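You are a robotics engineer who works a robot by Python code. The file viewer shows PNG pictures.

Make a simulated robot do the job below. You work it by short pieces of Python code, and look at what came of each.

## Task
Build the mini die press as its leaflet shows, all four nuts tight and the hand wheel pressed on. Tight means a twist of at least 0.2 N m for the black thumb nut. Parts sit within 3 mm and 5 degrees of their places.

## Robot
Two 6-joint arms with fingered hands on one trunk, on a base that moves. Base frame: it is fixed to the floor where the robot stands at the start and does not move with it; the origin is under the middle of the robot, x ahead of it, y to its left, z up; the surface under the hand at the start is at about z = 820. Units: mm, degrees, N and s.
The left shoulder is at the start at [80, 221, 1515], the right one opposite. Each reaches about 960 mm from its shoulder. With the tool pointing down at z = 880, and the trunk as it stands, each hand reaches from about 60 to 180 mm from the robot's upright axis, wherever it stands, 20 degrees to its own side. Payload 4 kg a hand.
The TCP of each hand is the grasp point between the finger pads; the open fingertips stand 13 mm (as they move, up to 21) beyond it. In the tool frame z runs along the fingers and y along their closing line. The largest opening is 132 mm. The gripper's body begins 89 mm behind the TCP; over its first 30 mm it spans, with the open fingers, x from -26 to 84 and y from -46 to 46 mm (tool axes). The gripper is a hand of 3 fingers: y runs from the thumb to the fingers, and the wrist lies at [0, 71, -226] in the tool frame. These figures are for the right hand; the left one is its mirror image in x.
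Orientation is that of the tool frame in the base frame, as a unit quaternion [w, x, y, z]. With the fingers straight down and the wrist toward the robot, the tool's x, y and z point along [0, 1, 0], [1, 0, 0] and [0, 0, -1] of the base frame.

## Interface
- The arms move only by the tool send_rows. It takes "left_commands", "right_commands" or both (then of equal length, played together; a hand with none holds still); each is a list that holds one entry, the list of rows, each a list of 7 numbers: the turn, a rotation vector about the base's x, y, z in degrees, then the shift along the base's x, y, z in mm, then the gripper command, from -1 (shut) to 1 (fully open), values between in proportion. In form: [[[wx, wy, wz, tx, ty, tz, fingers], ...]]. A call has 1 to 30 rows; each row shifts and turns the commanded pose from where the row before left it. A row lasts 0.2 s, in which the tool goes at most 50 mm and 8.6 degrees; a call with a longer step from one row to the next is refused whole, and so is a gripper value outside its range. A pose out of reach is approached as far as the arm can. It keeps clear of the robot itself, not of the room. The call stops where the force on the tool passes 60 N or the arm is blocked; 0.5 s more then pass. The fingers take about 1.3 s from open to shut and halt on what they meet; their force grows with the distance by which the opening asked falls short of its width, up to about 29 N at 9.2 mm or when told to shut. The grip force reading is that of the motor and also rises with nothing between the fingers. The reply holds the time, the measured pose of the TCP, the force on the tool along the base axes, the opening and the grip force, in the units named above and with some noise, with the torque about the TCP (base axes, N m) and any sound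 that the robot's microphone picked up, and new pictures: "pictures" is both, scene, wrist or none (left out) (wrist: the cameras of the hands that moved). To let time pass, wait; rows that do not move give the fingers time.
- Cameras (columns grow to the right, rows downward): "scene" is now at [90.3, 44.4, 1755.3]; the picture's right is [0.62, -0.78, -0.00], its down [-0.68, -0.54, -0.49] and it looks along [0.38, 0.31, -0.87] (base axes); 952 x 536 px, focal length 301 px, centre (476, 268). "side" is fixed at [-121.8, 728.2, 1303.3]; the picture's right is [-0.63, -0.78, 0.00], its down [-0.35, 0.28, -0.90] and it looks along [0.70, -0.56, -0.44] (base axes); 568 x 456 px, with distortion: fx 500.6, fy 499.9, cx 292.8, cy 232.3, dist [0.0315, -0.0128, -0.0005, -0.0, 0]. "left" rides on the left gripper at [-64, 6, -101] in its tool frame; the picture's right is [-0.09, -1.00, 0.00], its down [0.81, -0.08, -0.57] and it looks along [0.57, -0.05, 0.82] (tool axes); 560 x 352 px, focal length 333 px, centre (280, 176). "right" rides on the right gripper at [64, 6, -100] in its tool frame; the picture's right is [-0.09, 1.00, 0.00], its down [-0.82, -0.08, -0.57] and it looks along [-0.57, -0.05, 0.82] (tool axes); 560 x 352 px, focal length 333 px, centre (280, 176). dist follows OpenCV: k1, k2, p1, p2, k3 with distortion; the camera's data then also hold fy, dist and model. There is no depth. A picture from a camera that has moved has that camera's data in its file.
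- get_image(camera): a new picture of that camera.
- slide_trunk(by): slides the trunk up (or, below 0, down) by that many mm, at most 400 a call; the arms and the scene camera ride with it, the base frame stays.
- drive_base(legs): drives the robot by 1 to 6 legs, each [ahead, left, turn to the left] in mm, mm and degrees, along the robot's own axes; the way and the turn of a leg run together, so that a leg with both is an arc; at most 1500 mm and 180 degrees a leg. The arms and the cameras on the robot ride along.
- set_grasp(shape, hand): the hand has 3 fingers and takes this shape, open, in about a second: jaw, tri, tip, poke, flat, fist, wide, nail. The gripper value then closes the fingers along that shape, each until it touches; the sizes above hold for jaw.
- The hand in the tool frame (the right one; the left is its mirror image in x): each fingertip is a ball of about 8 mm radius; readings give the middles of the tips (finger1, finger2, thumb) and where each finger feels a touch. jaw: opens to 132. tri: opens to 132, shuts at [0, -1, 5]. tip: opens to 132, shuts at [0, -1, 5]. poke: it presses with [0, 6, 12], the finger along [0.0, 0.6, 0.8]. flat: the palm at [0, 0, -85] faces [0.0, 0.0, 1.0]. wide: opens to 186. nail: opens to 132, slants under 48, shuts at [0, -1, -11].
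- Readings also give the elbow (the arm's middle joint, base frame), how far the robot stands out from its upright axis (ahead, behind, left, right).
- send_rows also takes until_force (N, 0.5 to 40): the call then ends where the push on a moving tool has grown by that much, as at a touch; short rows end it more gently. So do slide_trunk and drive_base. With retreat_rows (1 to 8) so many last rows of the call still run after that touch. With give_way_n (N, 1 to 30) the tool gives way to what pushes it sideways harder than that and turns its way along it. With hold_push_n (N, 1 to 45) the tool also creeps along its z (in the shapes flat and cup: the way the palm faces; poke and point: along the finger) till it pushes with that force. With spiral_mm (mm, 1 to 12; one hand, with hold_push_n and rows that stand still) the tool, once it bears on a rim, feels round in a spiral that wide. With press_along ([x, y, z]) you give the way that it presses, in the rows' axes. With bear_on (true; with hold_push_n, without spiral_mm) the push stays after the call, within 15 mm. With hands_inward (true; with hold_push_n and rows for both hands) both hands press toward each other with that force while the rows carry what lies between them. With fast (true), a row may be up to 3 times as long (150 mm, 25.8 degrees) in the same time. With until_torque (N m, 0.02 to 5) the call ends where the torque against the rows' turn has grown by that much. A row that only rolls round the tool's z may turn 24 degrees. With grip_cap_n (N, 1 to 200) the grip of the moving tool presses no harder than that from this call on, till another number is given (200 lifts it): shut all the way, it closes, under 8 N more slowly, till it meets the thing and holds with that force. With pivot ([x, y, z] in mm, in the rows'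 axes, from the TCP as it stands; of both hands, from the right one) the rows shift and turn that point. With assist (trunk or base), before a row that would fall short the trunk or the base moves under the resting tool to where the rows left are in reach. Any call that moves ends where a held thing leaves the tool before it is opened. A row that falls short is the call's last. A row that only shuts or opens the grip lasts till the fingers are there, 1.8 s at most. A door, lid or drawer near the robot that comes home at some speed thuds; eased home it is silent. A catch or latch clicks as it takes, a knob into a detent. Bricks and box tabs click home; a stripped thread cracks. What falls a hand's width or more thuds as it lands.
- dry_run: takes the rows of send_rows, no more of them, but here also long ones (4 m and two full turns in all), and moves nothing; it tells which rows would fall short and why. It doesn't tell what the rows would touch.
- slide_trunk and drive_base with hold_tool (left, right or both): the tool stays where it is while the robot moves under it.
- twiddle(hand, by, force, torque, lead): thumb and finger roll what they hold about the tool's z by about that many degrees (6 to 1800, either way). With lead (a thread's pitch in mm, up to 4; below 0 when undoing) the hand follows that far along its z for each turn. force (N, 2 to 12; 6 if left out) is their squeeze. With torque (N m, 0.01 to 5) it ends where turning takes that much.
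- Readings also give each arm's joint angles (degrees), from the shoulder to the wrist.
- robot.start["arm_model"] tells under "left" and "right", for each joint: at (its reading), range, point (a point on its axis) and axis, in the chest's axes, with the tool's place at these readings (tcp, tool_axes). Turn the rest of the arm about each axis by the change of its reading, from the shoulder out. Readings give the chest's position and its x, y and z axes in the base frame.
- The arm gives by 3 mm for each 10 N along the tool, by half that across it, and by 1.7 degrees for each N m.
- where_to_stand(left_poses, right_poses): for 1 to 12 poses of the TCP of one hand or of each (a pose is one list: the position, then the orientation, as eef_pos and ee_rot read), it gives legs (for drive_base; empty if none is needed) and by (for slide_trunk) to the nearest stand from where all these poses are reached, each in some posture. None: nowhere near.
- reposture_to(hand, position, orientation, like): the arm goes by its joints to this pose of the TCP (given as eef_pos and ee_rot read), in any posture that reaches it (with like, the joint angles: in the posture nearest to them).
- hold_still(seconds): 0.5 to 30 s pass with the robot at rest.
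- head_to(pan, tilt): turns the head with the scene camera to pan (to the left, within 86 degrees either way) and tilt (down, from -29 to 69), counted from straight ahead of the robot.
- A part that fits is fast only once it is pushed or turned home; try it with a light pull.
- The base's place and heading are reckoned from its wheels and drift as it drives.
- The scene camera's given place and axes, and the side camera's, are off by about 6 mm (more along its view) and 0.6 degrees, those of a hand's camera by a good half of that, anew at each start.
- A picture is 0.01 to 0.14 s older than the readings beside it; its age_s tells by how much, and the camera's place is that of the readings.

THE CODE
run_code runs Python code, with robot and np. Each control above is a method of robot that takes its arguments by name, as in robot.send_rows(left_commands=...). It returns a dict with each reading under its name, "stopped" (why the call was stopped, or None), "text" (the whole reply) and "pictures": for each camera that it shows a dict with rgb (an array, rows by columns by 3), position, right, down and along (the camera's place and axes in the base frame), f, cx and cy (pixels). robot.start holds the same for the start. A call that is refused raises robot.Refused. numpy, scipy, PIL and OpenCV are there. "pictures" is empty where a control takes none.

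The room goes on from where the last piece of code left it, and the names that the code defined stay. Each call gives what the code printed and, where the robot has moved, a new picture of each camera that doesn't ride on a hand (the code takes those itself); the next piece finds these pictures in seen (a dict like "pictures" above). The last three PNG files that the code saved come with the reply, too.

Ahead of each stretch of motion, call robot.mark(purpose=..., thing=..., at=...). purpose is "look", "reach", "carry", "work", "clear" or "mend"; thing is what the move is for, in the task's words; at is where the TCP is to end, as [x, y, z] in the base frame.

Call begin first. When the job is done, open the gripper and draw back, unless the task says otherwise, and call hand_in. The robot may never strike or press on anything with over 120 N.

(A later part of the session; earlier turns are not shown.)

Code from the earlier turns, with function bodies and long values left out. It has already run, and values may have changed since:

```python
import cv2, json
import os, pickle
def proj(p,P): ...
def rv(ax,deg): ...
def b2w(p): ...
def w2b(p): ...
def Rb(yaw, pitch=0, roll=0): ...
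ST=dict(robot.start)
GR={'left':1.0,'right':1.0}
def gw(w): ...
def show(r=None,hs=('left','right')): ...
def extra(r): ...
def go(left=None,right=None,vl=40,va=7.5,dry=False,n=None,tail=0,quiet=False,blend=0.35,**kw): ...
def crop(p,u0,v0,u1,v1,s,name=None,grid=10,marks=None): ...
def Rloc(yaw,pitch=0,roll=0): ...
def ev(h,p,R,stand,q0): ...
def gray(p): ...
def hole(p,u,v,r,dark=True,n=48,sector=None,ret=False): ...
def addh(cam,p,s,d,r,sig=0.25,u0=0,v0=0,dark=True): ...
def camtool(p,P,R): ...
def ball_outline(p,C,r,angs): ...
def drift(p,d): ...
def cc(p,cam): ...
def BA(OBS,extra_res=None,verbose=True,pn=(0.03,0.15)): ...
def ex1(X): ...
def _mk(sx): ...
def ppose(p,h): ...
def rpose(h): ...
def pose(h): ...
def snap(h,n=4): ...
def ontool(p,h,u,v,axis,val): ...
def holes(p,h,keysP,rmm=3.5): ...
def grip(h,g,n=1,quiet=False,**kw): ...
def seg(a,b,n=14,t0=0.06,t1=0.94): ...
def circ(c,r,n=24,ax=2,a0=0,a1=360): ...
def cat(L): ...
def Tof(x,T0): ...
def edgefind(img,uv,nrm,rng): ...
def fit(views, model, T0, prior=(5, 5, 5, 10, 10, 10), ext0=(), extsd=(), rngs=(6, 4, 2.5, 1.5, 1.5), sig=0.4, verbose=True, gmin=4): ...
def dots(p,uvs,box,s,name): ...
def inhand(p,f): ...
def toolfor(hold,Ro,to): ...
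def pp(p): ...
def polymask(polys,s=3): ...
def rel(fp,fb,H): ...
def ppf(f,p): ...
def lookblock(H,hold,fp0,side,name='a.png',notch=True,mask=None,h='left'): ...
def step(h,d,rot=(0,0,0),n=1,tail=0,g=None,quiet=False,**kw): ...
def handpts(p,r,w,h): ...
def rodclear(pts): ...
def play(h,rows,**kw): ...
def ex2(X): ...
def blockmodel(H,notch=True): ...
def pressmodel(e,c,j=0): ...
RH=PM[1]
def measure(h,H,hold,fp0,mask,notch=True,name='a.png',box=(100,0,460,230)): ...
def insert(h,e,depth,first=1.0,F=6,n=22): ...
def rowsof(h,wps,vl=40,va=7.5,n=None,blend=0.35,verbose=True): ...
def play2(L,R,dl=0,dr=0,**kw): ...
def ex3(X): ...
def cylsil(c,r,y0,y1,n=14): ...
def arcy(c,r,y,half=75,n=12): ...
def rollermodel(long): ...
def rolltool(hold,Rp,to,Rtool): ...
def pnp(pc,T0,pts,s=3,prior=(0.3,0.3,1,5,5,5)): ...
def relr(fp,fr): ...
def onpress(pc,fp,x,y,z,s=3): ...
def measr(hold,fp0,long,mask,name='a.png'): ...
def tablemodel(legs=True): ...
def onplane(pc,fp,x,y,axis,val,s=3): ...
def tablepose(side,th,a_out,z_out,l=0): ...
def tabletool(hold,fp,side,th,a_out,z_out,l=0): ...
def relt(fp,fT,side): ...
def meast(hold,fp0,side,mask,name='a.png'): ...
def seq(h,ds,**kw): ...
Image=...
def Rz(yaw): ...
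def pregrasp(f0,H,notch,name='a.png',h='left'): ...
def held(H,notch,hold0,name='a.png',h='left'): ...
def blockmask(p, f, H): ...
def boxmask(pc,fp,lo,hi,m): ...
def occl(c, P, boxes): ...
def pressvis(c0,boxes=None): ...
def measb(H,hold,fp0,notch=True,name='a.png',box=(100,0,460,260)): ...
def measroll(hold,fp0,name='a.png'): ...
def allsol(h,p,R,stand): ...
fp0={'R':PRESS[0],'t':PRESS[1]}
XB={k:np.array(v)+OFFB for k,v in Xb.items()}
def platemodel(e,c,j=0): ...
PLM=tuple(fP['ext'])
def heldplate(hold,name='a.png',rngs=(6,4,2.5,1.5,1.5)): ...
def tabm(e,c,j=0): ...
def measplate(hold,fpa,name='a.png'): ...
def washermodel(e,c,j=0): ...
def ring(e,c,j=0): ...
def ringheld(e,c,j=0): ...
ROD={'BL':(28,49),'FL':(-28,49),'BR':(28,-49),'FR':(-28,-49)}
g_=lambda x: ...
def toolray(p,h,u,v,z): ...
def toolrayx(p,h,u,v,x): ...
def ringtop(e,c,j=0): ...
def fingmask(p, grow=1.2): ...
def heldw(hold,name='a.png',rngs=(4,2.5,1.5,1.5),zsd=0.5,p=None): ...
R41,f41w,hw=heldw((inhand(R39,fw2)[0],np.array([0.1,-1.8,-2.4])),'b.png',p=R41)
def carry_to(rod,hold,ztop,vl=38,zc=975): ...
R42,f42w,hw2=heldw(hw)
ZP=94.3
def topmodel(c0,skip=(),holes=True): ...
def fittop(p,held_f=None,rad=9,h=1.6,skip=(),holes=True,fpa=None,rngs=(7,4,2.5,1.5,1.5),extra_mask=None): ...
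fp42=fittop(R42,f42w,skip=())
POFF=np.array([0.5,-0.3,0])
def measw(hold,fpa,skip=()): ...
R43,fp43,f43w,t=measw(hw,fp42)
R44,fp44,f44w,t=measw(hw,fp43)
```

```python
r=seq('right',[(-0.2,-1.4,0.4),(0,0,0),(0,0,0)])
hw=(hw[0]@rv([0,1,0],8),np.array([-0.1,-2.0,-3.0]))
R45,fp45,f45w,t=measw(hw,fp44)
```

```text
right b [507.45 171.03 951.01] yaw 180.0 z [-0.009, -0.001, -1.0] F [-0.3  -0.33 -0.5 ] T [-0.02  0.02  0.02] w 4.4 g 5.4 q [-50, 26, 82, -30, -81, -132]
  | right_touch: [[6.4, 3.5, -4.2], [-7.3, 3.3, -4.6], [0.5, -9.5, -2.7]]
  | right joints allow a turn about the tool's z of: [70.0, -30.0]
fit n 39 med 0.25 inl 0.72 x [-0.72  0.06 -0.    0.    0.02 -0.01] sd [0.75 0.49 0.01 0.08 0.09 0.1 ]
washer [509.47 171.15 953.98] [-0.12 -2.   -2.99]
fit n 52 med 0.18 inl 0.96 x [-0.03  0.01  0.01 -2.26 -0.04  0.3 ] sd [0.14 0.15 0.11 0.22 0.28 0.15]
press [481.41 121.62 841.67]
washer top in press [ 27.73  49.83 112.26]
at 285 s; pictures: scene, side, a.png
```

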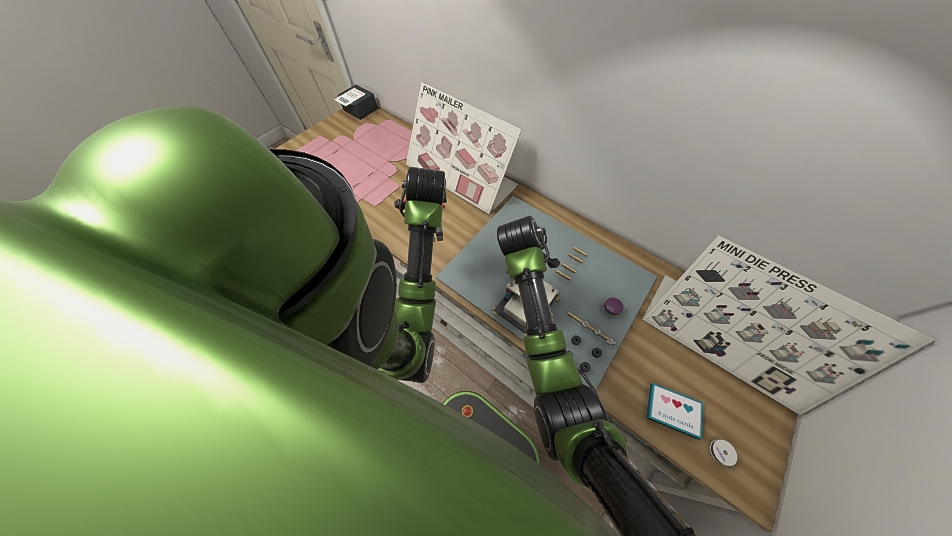

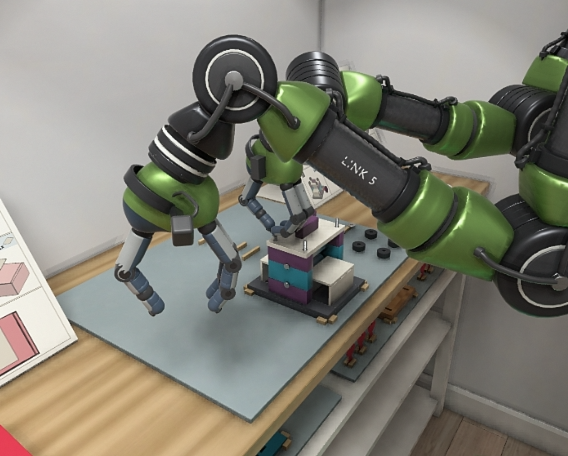

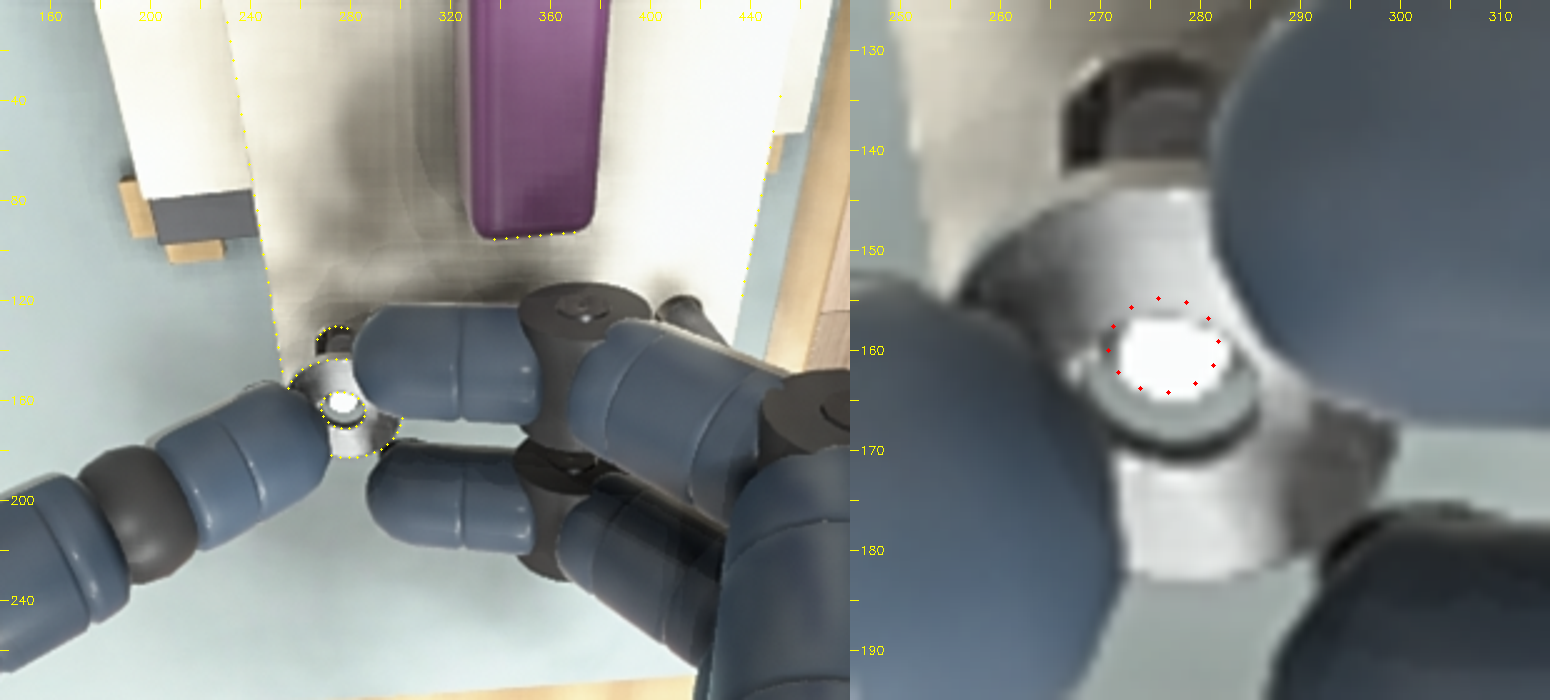

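```python
r=seq('right',[(0,-0.6,-0.6),(0,-0.2,-1.0),(0,0,-1.2),(0,0,-1.2)]+[(0,0,-2.2)]*3+[(0,0,0)],until_force=2.5)
R46,fp46,f46w,t=measw(hw,fp45)
```

```text
STOPPED: stopped in row 8 (right hand): the force on the tool changed by as much as was asked; the commanded pose now lies on the row's line, as far along as the tool got
right b [508.99 169.88 941.8 ] yaw -180.0 z [-0.012, -0.004, -1.0] F [-0.98 -0.13 -1.3 ] T [-0.03 -0.03  0.01] w 4.3 g 4.9 q [-50, 26, 81, -30, -80, -132]
  | right_touch: [[7.0, 4.9, -2.8], [-7.9, 3.6, -3.3], [-0.4, -9.2, -2.8]]
  | right joints allow a turn about the tool's z of: [70.0, -30.0]
  | stopped in row 8 (right hand): the force on the tool changed by as much as was asked; the commanded pose now lies on the row's line, as far along as the tool got
fit n 38 med 0.31 inl 0.58 x [-0.08  0.08  0.   -0.08 -0.31 -0.01] sd [0.46 0.5  0.01 0.07 0.09 0.1 ]
washer [510.95 169.69 944.78] [ 0.21 -1.92 -3.  ]
fit n 49 med 0.25 inl 0.84 x [ 0.07 -0.01  0.07  1.06 -0.06 -1.25] sd [0.19 0.15 0.14 0.23 0.39 0.15]
press [482.47 121.56 840.43]
washer top in press [ 28.22  48.52 104.24]
at 287 s; pictures: scene, side, a.png
```

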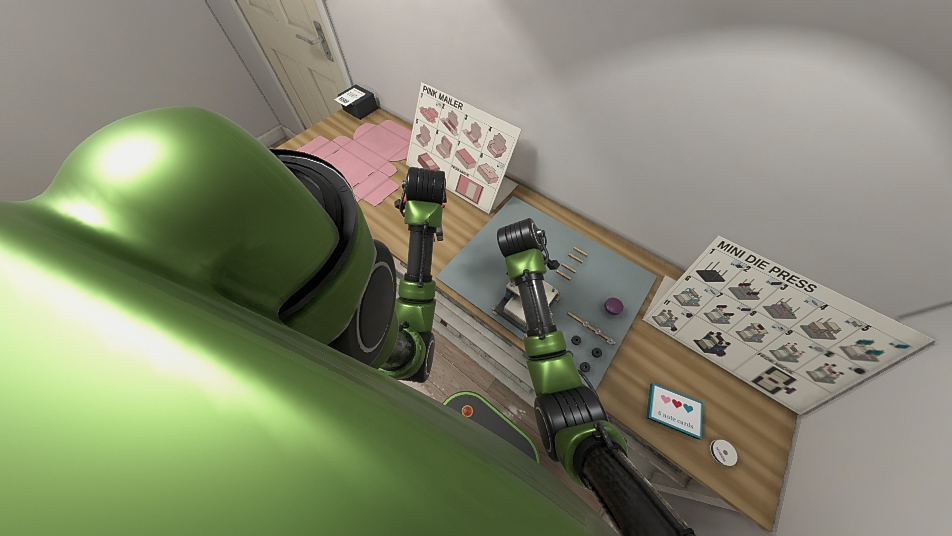

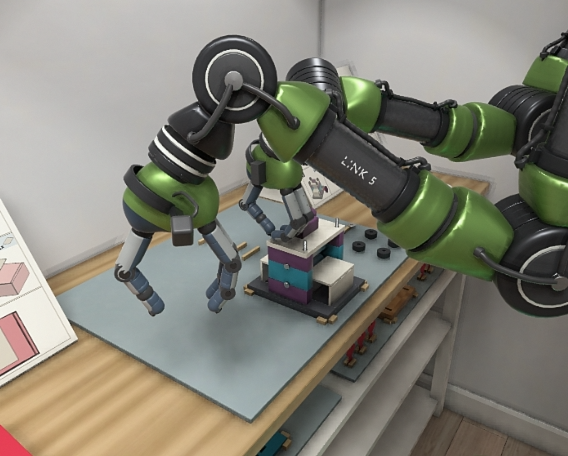

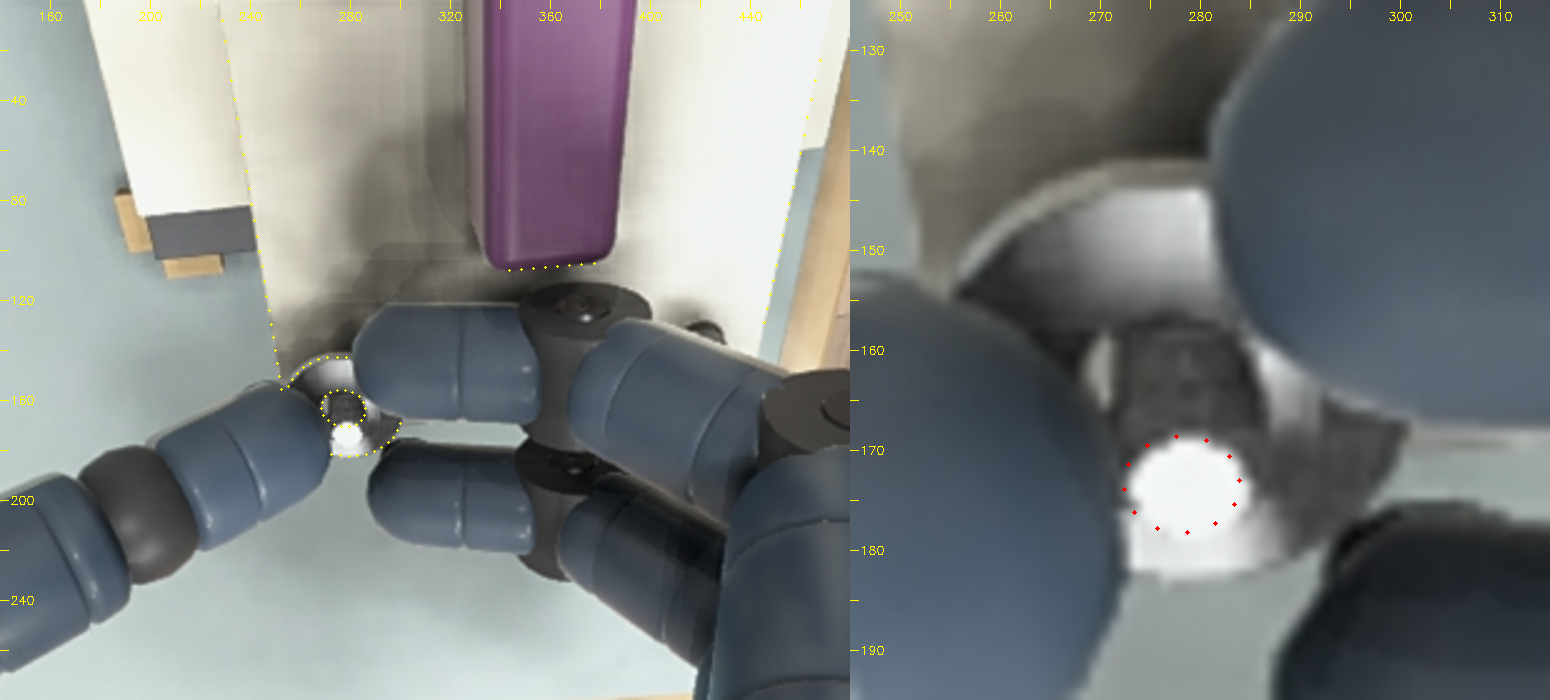

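```python
robot.mark(purpose='clear',thing='first washer',at=pp([28,49,135]).tolist())
grip('right',gw(26),quiet=True)
p=snap('right'); crop(p,190,100,400,240,6,'b.png')
def to_part(w,z,g=None,zc=975,vl=40,R1=None):
    P,R=pose('right'); b=w2b(P); R1=Rb(180) if R1 is None else R1
    if b[1]<100: zc-=8
    u=(np.array(w[:2])-b[:2]); L=np.linalg.norm(u); u/=L; s1=(22-b[1])/u[1]
    wp=[(b2w([b[0],b[1],zc]),R),(b2w([*(b[:2]+u*s1),zc-2]),R1,g),(b2w([w[0],w[1],z+30]),R1),(b2w([w[0],w[1],z]),R1)]
    rows,S,m=rowsof('right',wp,vl=vl); print([w2b(s[0]).round().tolist() for s in S])
    return go(right=wp,vl=vl,tail=1)
robot.mark(purpose='reach',thing='second washer',at=b2w(XB['w2']+[0,0,-3]).tolist())
to_part(XB['w2']+[-1,0,0],848)
def lookw(k,nb=None,name='a.png',rngs=(9,6,3,1.5,1.5),t0=None):
    p=snap('right'); pc=cc(p,'right'); pc['mask']=fingmask(p,0)
    f=fit([pc],ringtop,(Rz(0),b2w(XB[k]) if t0 is None else t0),prior=(0.2,0.2,0.01,3,3,2),rngs=rngs); hh=inhand(p,f); print(k,w2b(f['t']),'in hand',hh[1]); uv=f['uv']
    if nb:
        f2=fit([pc],ringtop,(Rz(0),f['t']+b2w(XB[nb]-XB[k])),prior=(0.2,0.2,0.01,3,3,2),rngs=(5,3,1.5,1.5),verbose=False); print(nb,w2b(f2['t']),'diff',w2b(f2['t']-f['t']),XB[nb]-XB[k]); uv=uv+f2['uv']
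    dots(p,uv,(150,0,420,230),4.4,name); return p,f,hh
R47,f47w,h47w=lookw('w2','w3')
```

```text
right 11 min margin 21 q [ -28.    5.   94.  -19.  -64. -149.]
[[509.0, 170.0, 942.0], [509.0, 170.0, 958.0], [511.0, 152.0, 975.0], [515.0, 117.0, 974.0], [518.0, 83.0, 974.0], [522.0, 49.0, 972.0], [525.0, 19.0, 961.0], [528.0, -5.0, 938.0], [530.0, -26.0, 911.0], [532.0, -47.0, 883.0], [532.0, -51.0, 858.0], [532.0, -51.0, 848.0]]
right b [530.66 -54.03 848.93] yaw -180.0 z [0.002, 0.0, -1.0] F [ 0.   0.  -0.6] T [ 0.02 -0.01 -0.01] w 25.8 g 0.1 q [-28, 4, 95, -19, -64, -150]
  | right joints allow a turn about the tool's z of: [90.0, -10.0]
fit n 58 med 0.14 inl 1.0 x [ 0.04  0.02  0.   -0.24 -0.03 -1.05] sd [0.21 0.2  0.01 0.05 0.29 0.49]
w2 [533.19 -51.51 837.27] in hand [-2.51 -2.5  11.67]
w3 [534.38 -89.71 836.05] diff [  1.18 -38.2   -1.22] [  1.06 -38.61   0.01]
at 291 s; pictures: scene, side, b.png, a.png
```

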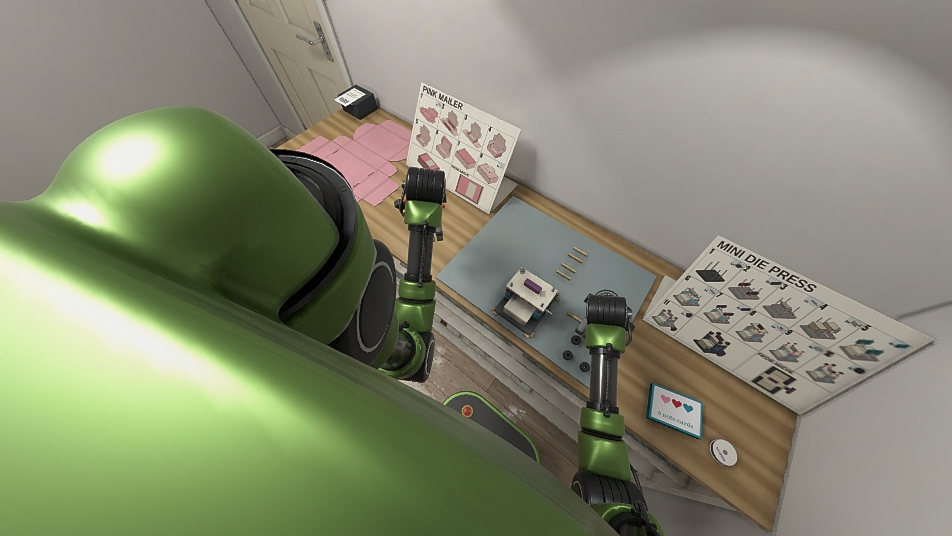

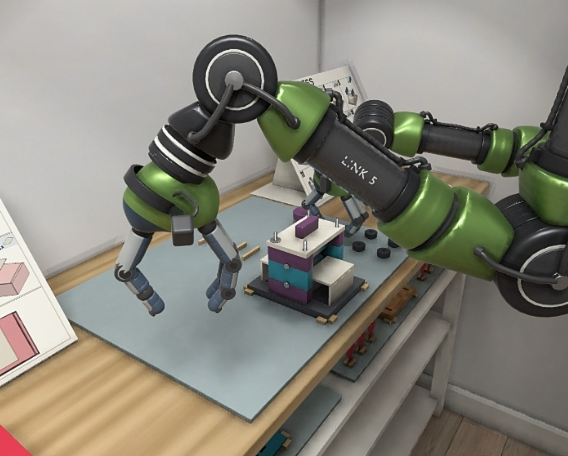

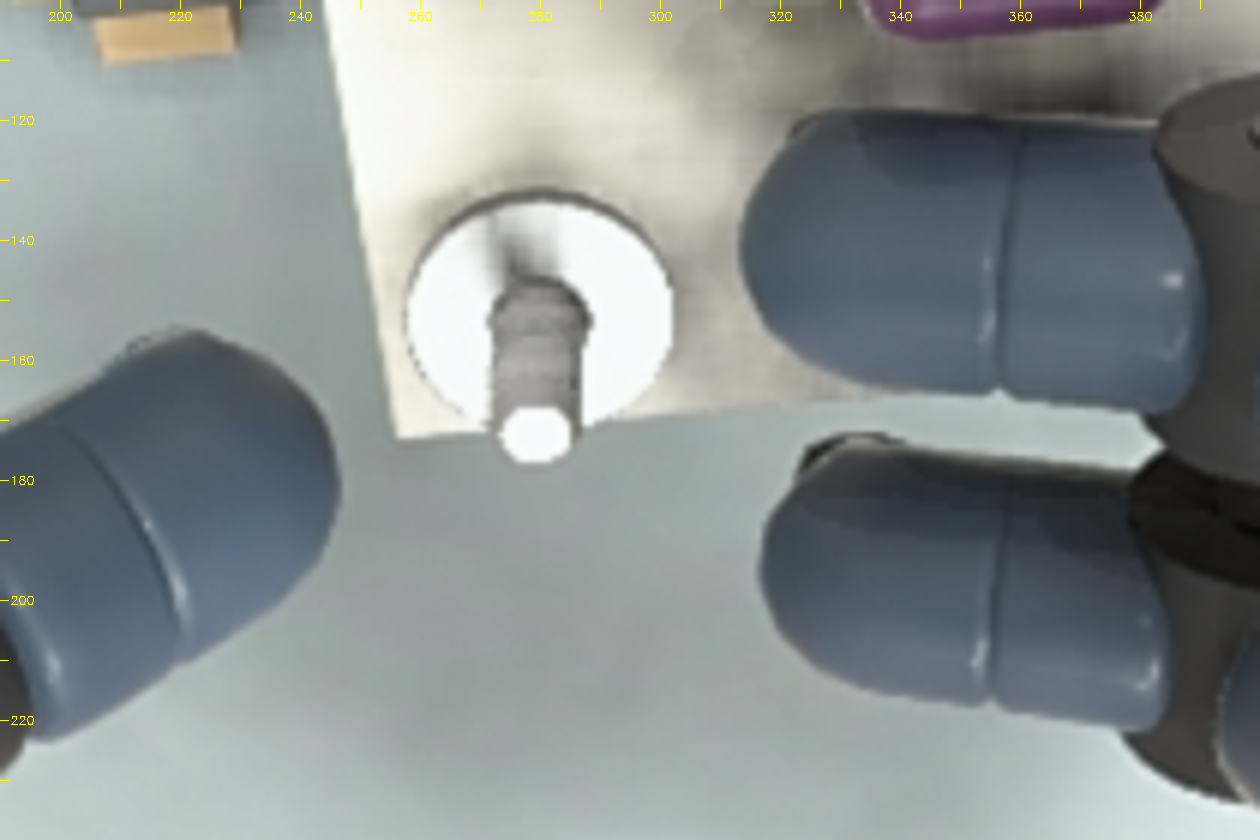

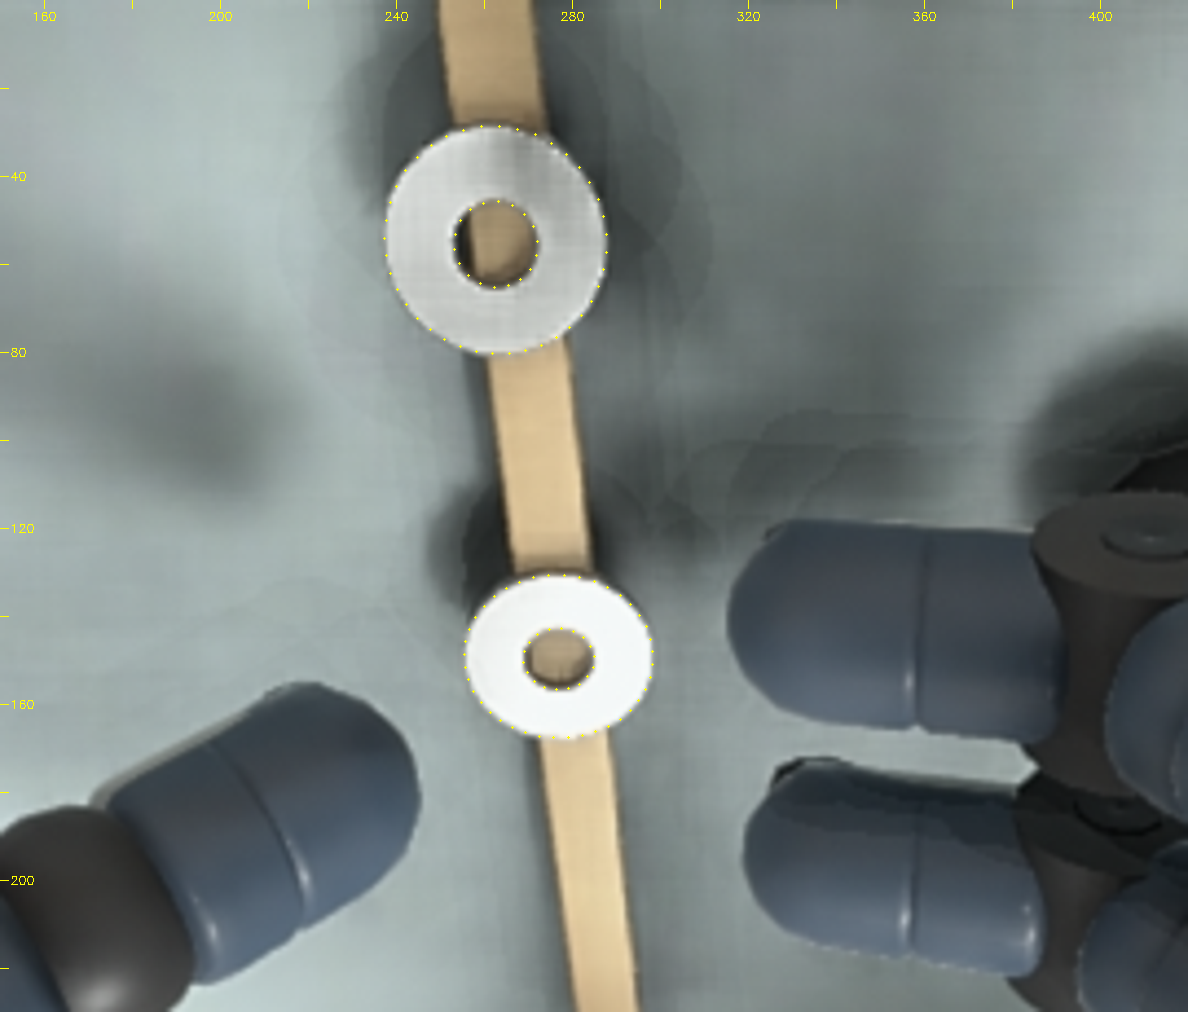

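```python
seq('right',[(0.5,1.1,-5),(0.4,1.0,-5),(0,0,-3),(0,0,-1.4),(0,0,0)])
R48,f48w,h48w=lookw('w2','w3',t0=f47w['t'])
```

```text
right b [533.01 -51.86 835.07] yaw 180.0 z [0.003, -0.001, -1.0] F [ 0.6  -0.07  0.2 ] T [-0.02  0.02 -0.01] w 25.8 g 0.0 q [-28, 5, 92, -20, -61, -149]
  | right joints allow a turn about the tool's z of: [100.0, -10.0]
fit n 58 med 0.12 inl 1.0 x [ 0.02  0.01 -0.    0.49 -0.64  0.27] sd [0.2  0.2  0.01 0.04 0.24 0.38]
w2 [533.69 -52.15 837.54] in hand [ 0.28 -0.69 -2.47]
w3 [534.82 -90.57 836.89] diff [  1.13 -38.42  -0.65] [  1.06 -38.61   0.01]
at 293 s; pictures: scene, side, a.png
```

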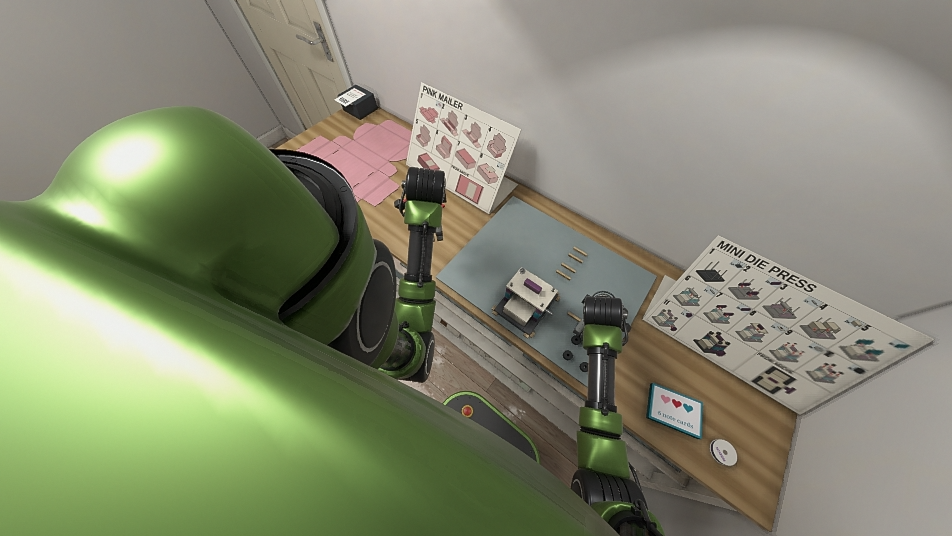

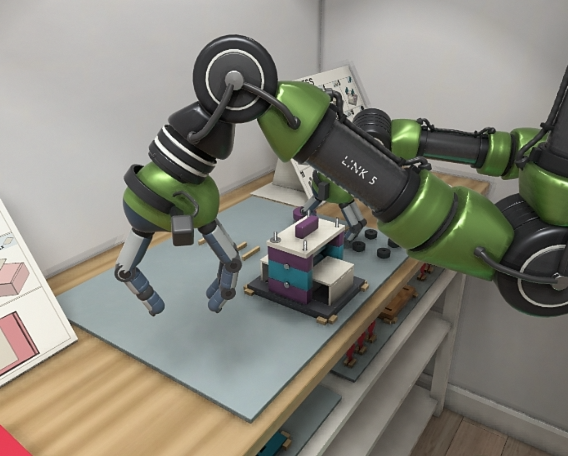

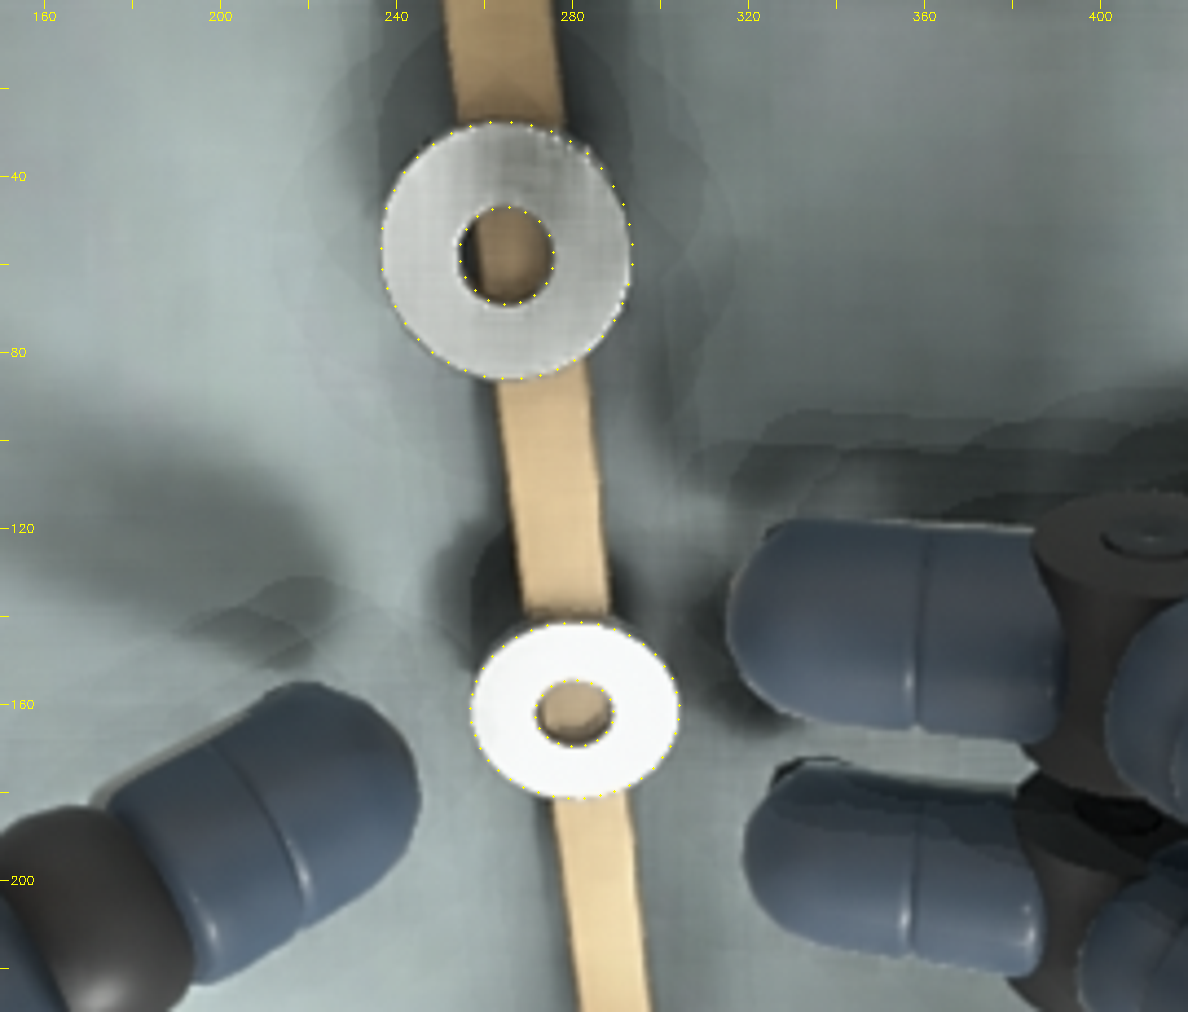

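```python
rows=[[0,0,0,*map(float,b2w([-0.3,0,-0.6])),gw(21)],[0,0,0,0,0,0,-1],[0,0,0,0,0,0,-1]]
r=play('right',rows,grip_cap_n=5); show(r,['right']); extra(r); print(ST['right_fingertips'])
R49,f49w,hw=heldw((h48w[0],np.array([0,-1.8,-3.0])),zsd=0.3)
```

```text
right b [532.42 -50.75 834.05] yaw 180.0 z [0.003, 0.0, -1.0] F [-0.21 -0.36  1.1 ] T [ 0.    0.   -0.01] w 2.4 g 3.9 q [-28, 5, 92, -20, -61, -148]
  | right_touch: [[8.0, 4.6, -7.7], [-7.7, 4.5, -4.8], [-0.9, -8.8, -1.7]]
  | right joints allow a turn about the tool's z of: [100.0, -10.0]
[[11.7, 10.4, -11.2], [-12.0, 8.0, -11.6], [-0.5, -10.4, -12.3]]
fit n 38 med 0.36 inl 0.82 x [ 0.21 16.1  -0.   -1.05 -0.16  0.09] sd [0.57 2.8  0.01 0.09 0.21 0.33]
washer [533.17 -50.91 837.14] [ 0.16 -0.75 -3.09]
at 295 s; pictures: scene, side, a.png
```

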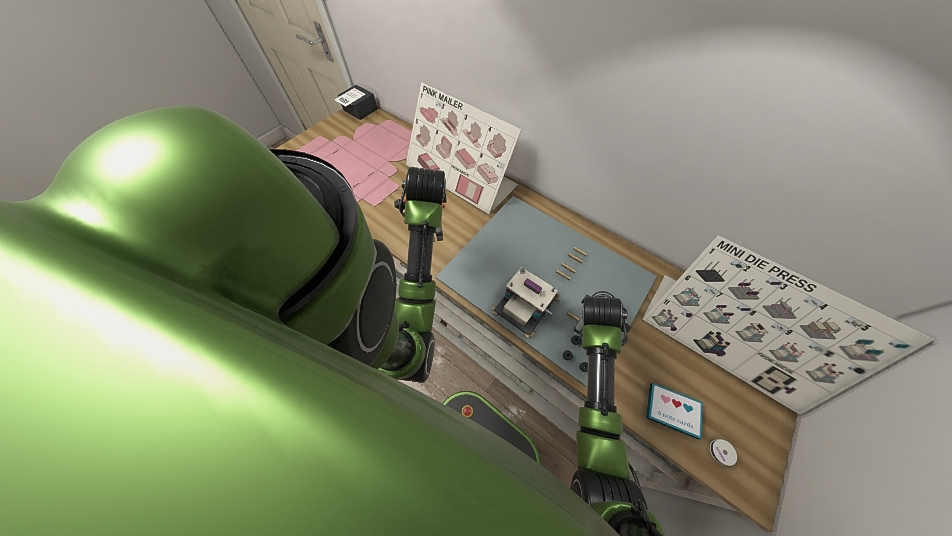

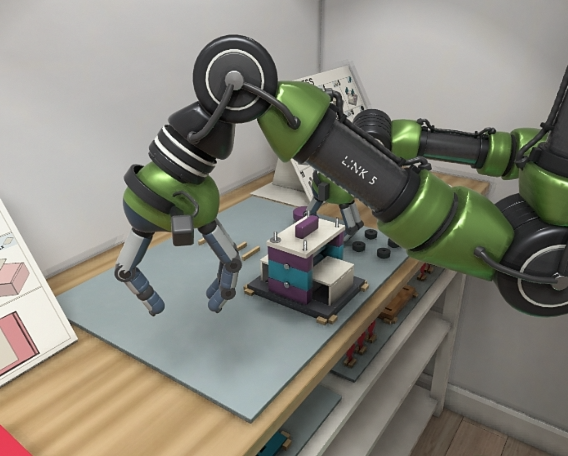

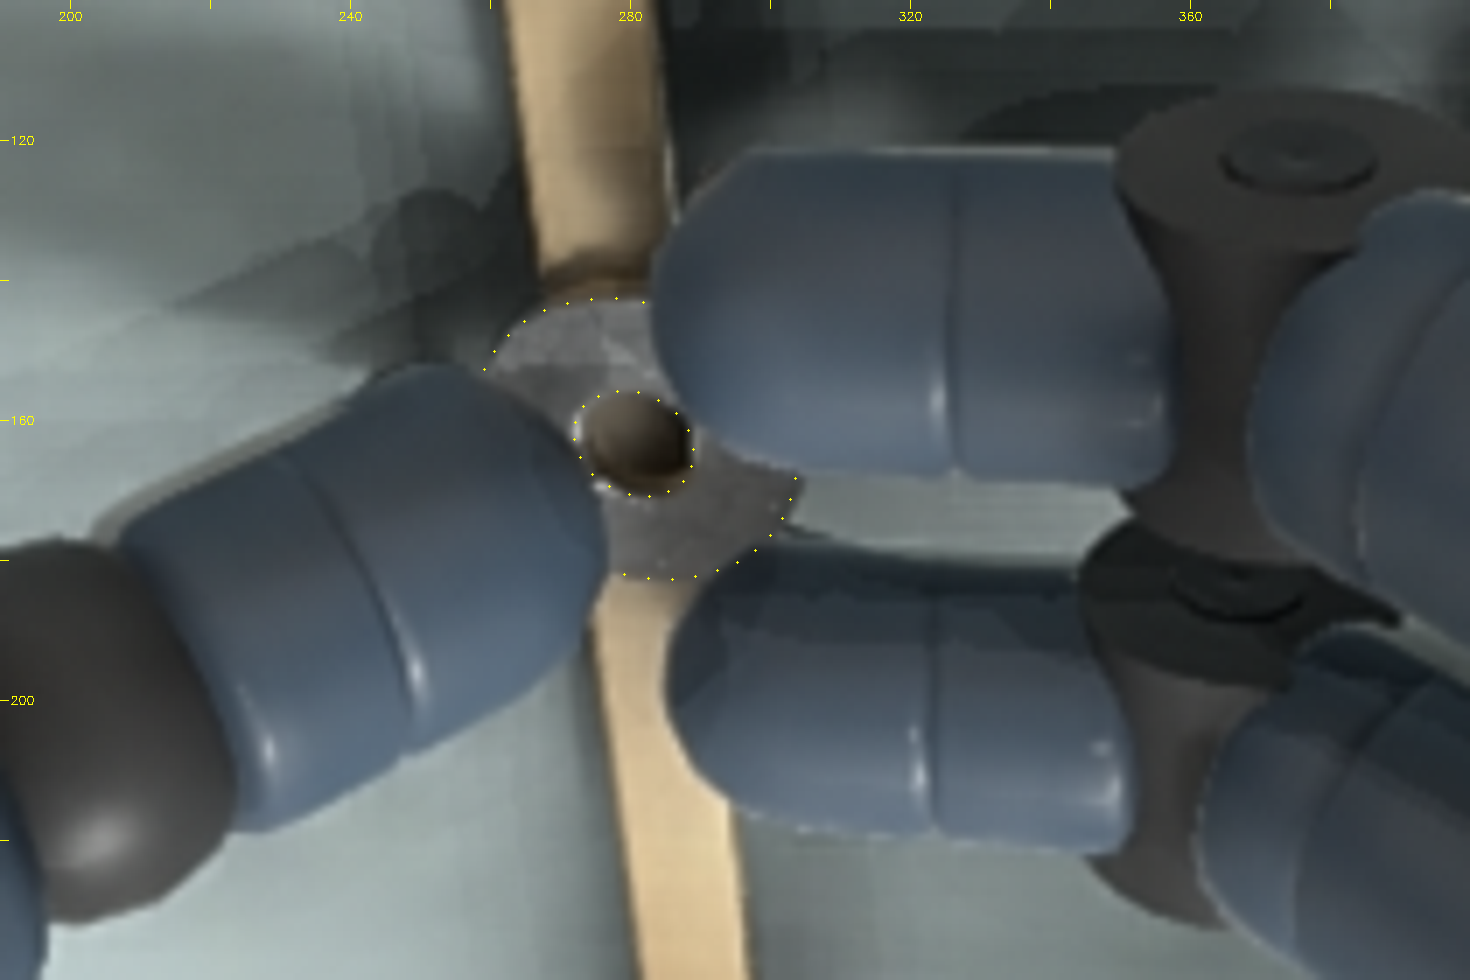

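```python
r=robot.get_image(camera='right'); print([k for k in r.keys()]); print(r['text'][:600])
pc=cc(R49,'right'); pc['mask']=fingmask(R49,0)
f=fit([pc],ringtop,(f49w['R'],f49w['t']),prior=(8,8,0.01,3,3,1.5),rngs=(2.5,1.5,1.5)); hh=inhand(R49,f); print(hh[1],hh[0][:,2])
```

```text
['stopped', 'text', 'taken', 'pictures']
taken
fit n 38 med 0.34 inl 0.76 x [ 1.02  0.87 -0.    0.03  0.03 -0.03] sd [1.44 2.62 0.01 0.44 0.72 1.09]
[ 0.13 -0.77 -3.06] [ 0.02 -0.29 -0.96]
at 295 s; pictures: none, as the robot has not moved
```

```python
robot.mark(purpose='reach',thing='second washer',at=b2w([532.4,-51,833.3]).tolist())
grip('right',gw(15),quiet=True)
g=GR['right']
r=play('right',[[*map(float,b2w([0,1.5,0])),0,0,-0.3,g]]*2+[[0,0,0,0,0,0,g]]); show(r,['right']); print(ST['right_fingertips'])
R50,f50w,h50w=lookw('w2','w3',t0=f48w['t'],rngs=(6,3,1.5,1.5))
```

```text
right b [532.06 -51.18 832.35] yaw -180.0 z [-0.05, 0.0, -0.999] F [-0.65  1.34 -0.4 ] T [ 0.01 -0.01 -0.02] w 14.9 g 0.0 q [-27, 6, 90, -18, -64, -150]
[[12.1, 17.1, -11.4], [-12.3, 15.0, -10.2], [-0.7, -17.3, -12.1]]
fit n 58 med 0.12 inl 1.0 x [ 0.05 -0.01 -0.   -1.55  0.79 -0.59] sd [0.21 0.2  0.01 0.03 0.24 0.37]
w2 [532.14 -51.36 836.95] in hand [ 0.18  0.15 -4.6 ]
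w3 [534.66 -90.13 836.21] diff [  2.51 -38.77  -0.74] [  1.06 -38.61   0.01]
at 297 s; pictures: scene, side, a.png
```

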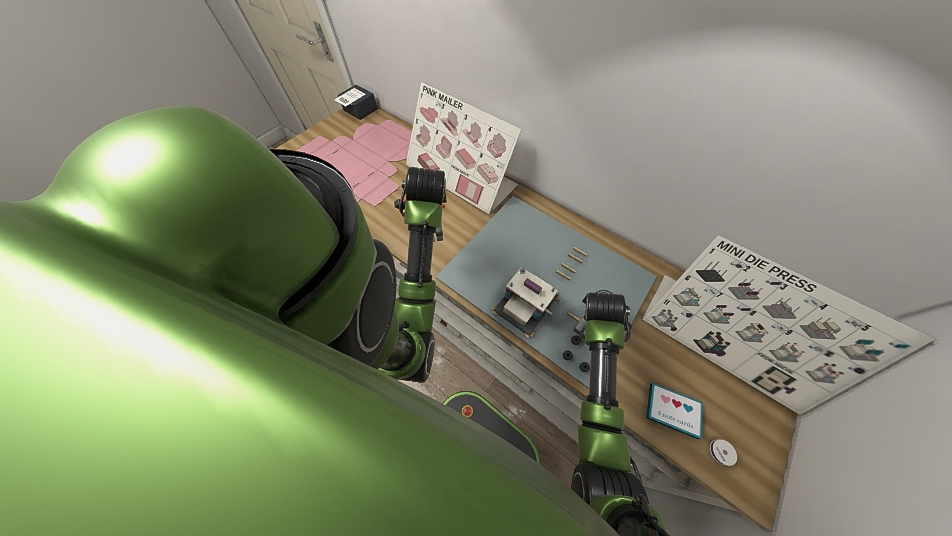

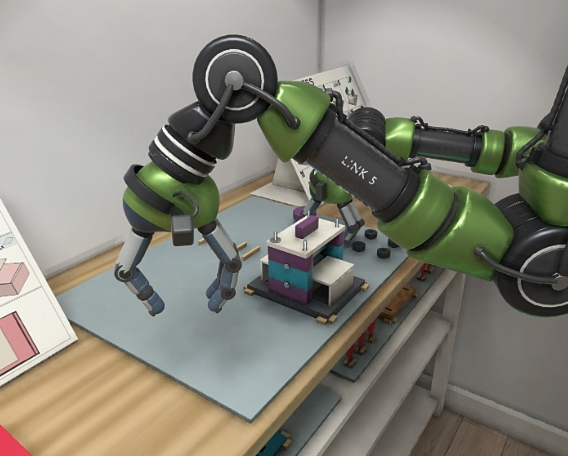

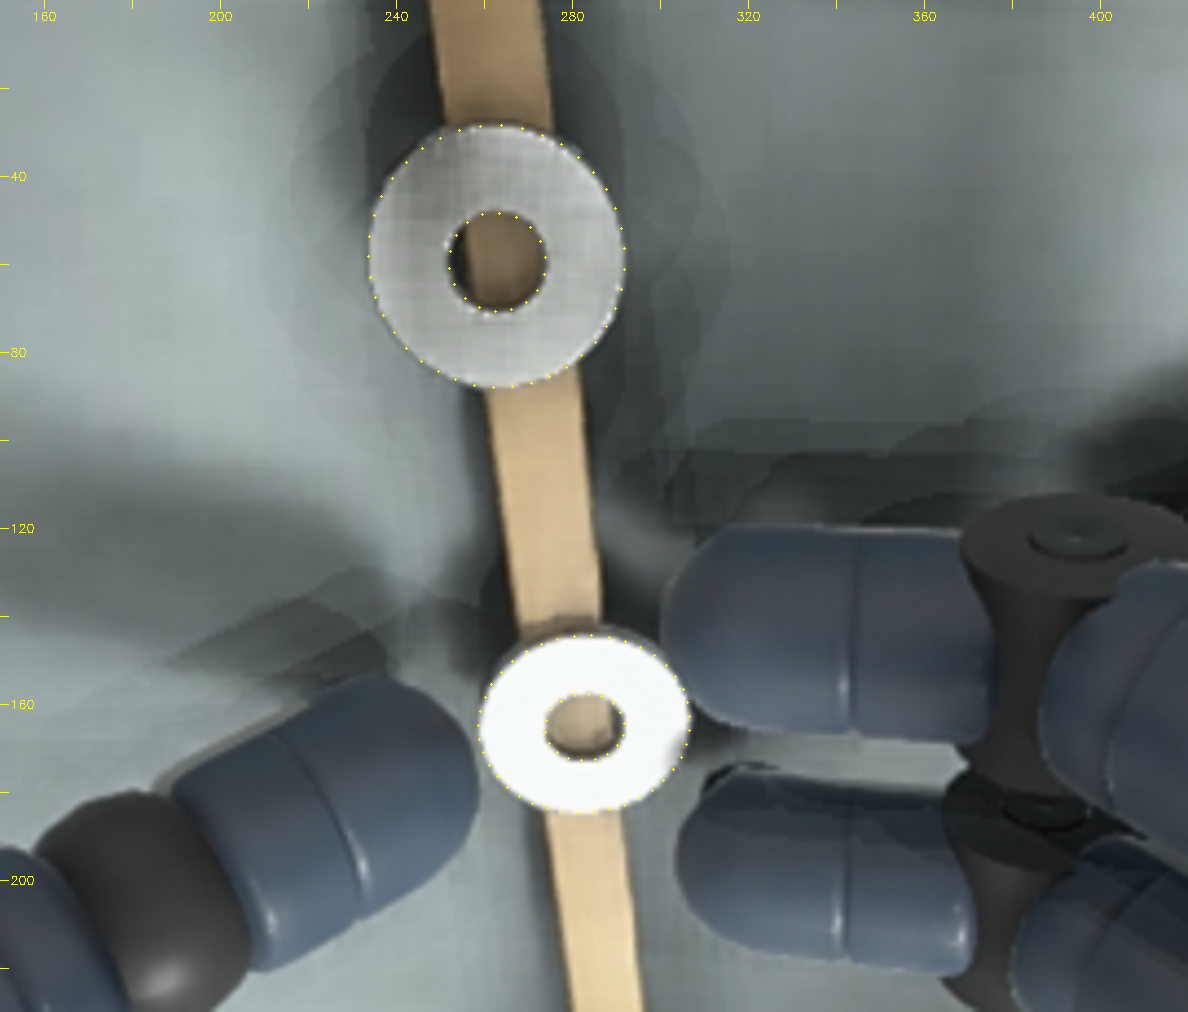

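```python
grip('right',-1,n=2,grip_cap_n=5)
def heldw(hold,name='a.png',rngs=(4,2.5,1.5,1.5),zsd=0.5,p=None,tilt=3):
    p=p or snap('right'); pc=cc(p,'right'); pc['mask']=fingmask(p,0)
    f=fit([pc],ringtop,(p['R']@hold[0],p['P']+p['R']@hold[1]),prior=(tilt/2,tilt,0.01,3,3,zsd),rngs=rngs); hh=inhand(p,f)
    print('washer',w2b(f['t']),hh[1],'normal (bench)',w2b(f['R'][:,2])); dots(p,f['uv'],(190,100,400,240),7,name); return p,f,hh
R51,f51w,hw=heldw((h50w[0],np.array([0.1,-0.5,-4.6])),zsd=0.3,tilt=6)
```

```text
right b [533.66 -50.3  834.85] yaw 180.0 z [-0.051, 0.0, -0.999] F [-1.   0.5  2. ] T [-0.   -0.01 -0.03] w 5.5 g 5.3 q [-27, 6, 91, -18, -64, -150]
  | right_touch: [[6.4, 4.5, -3.4], [-6.9, 4.7, -4.4], [-1.9, -8.6, -3.4]]
  | right joints allow a turn about the tool's z of: [100.0, -10.0]
[[12.6, 11.3, -11.2], [-12.2, 10.5, -11.5], [0.3, -11.1, -12.6]]
fit n 40 med 0.25 inl 0.72 x [ 0.93 11.58 -0.    0.45 -0.16 -0.  ] sd [0.82 1.93 0.01 0.06 0.19 0.29]
washer [534.84 -50.56 839.41] [ 0.26 -0.94 -4.62] normal (bench) [ 0.2  -0.02  0.98]
at 298 s; pictures: scene, side, a.png
```

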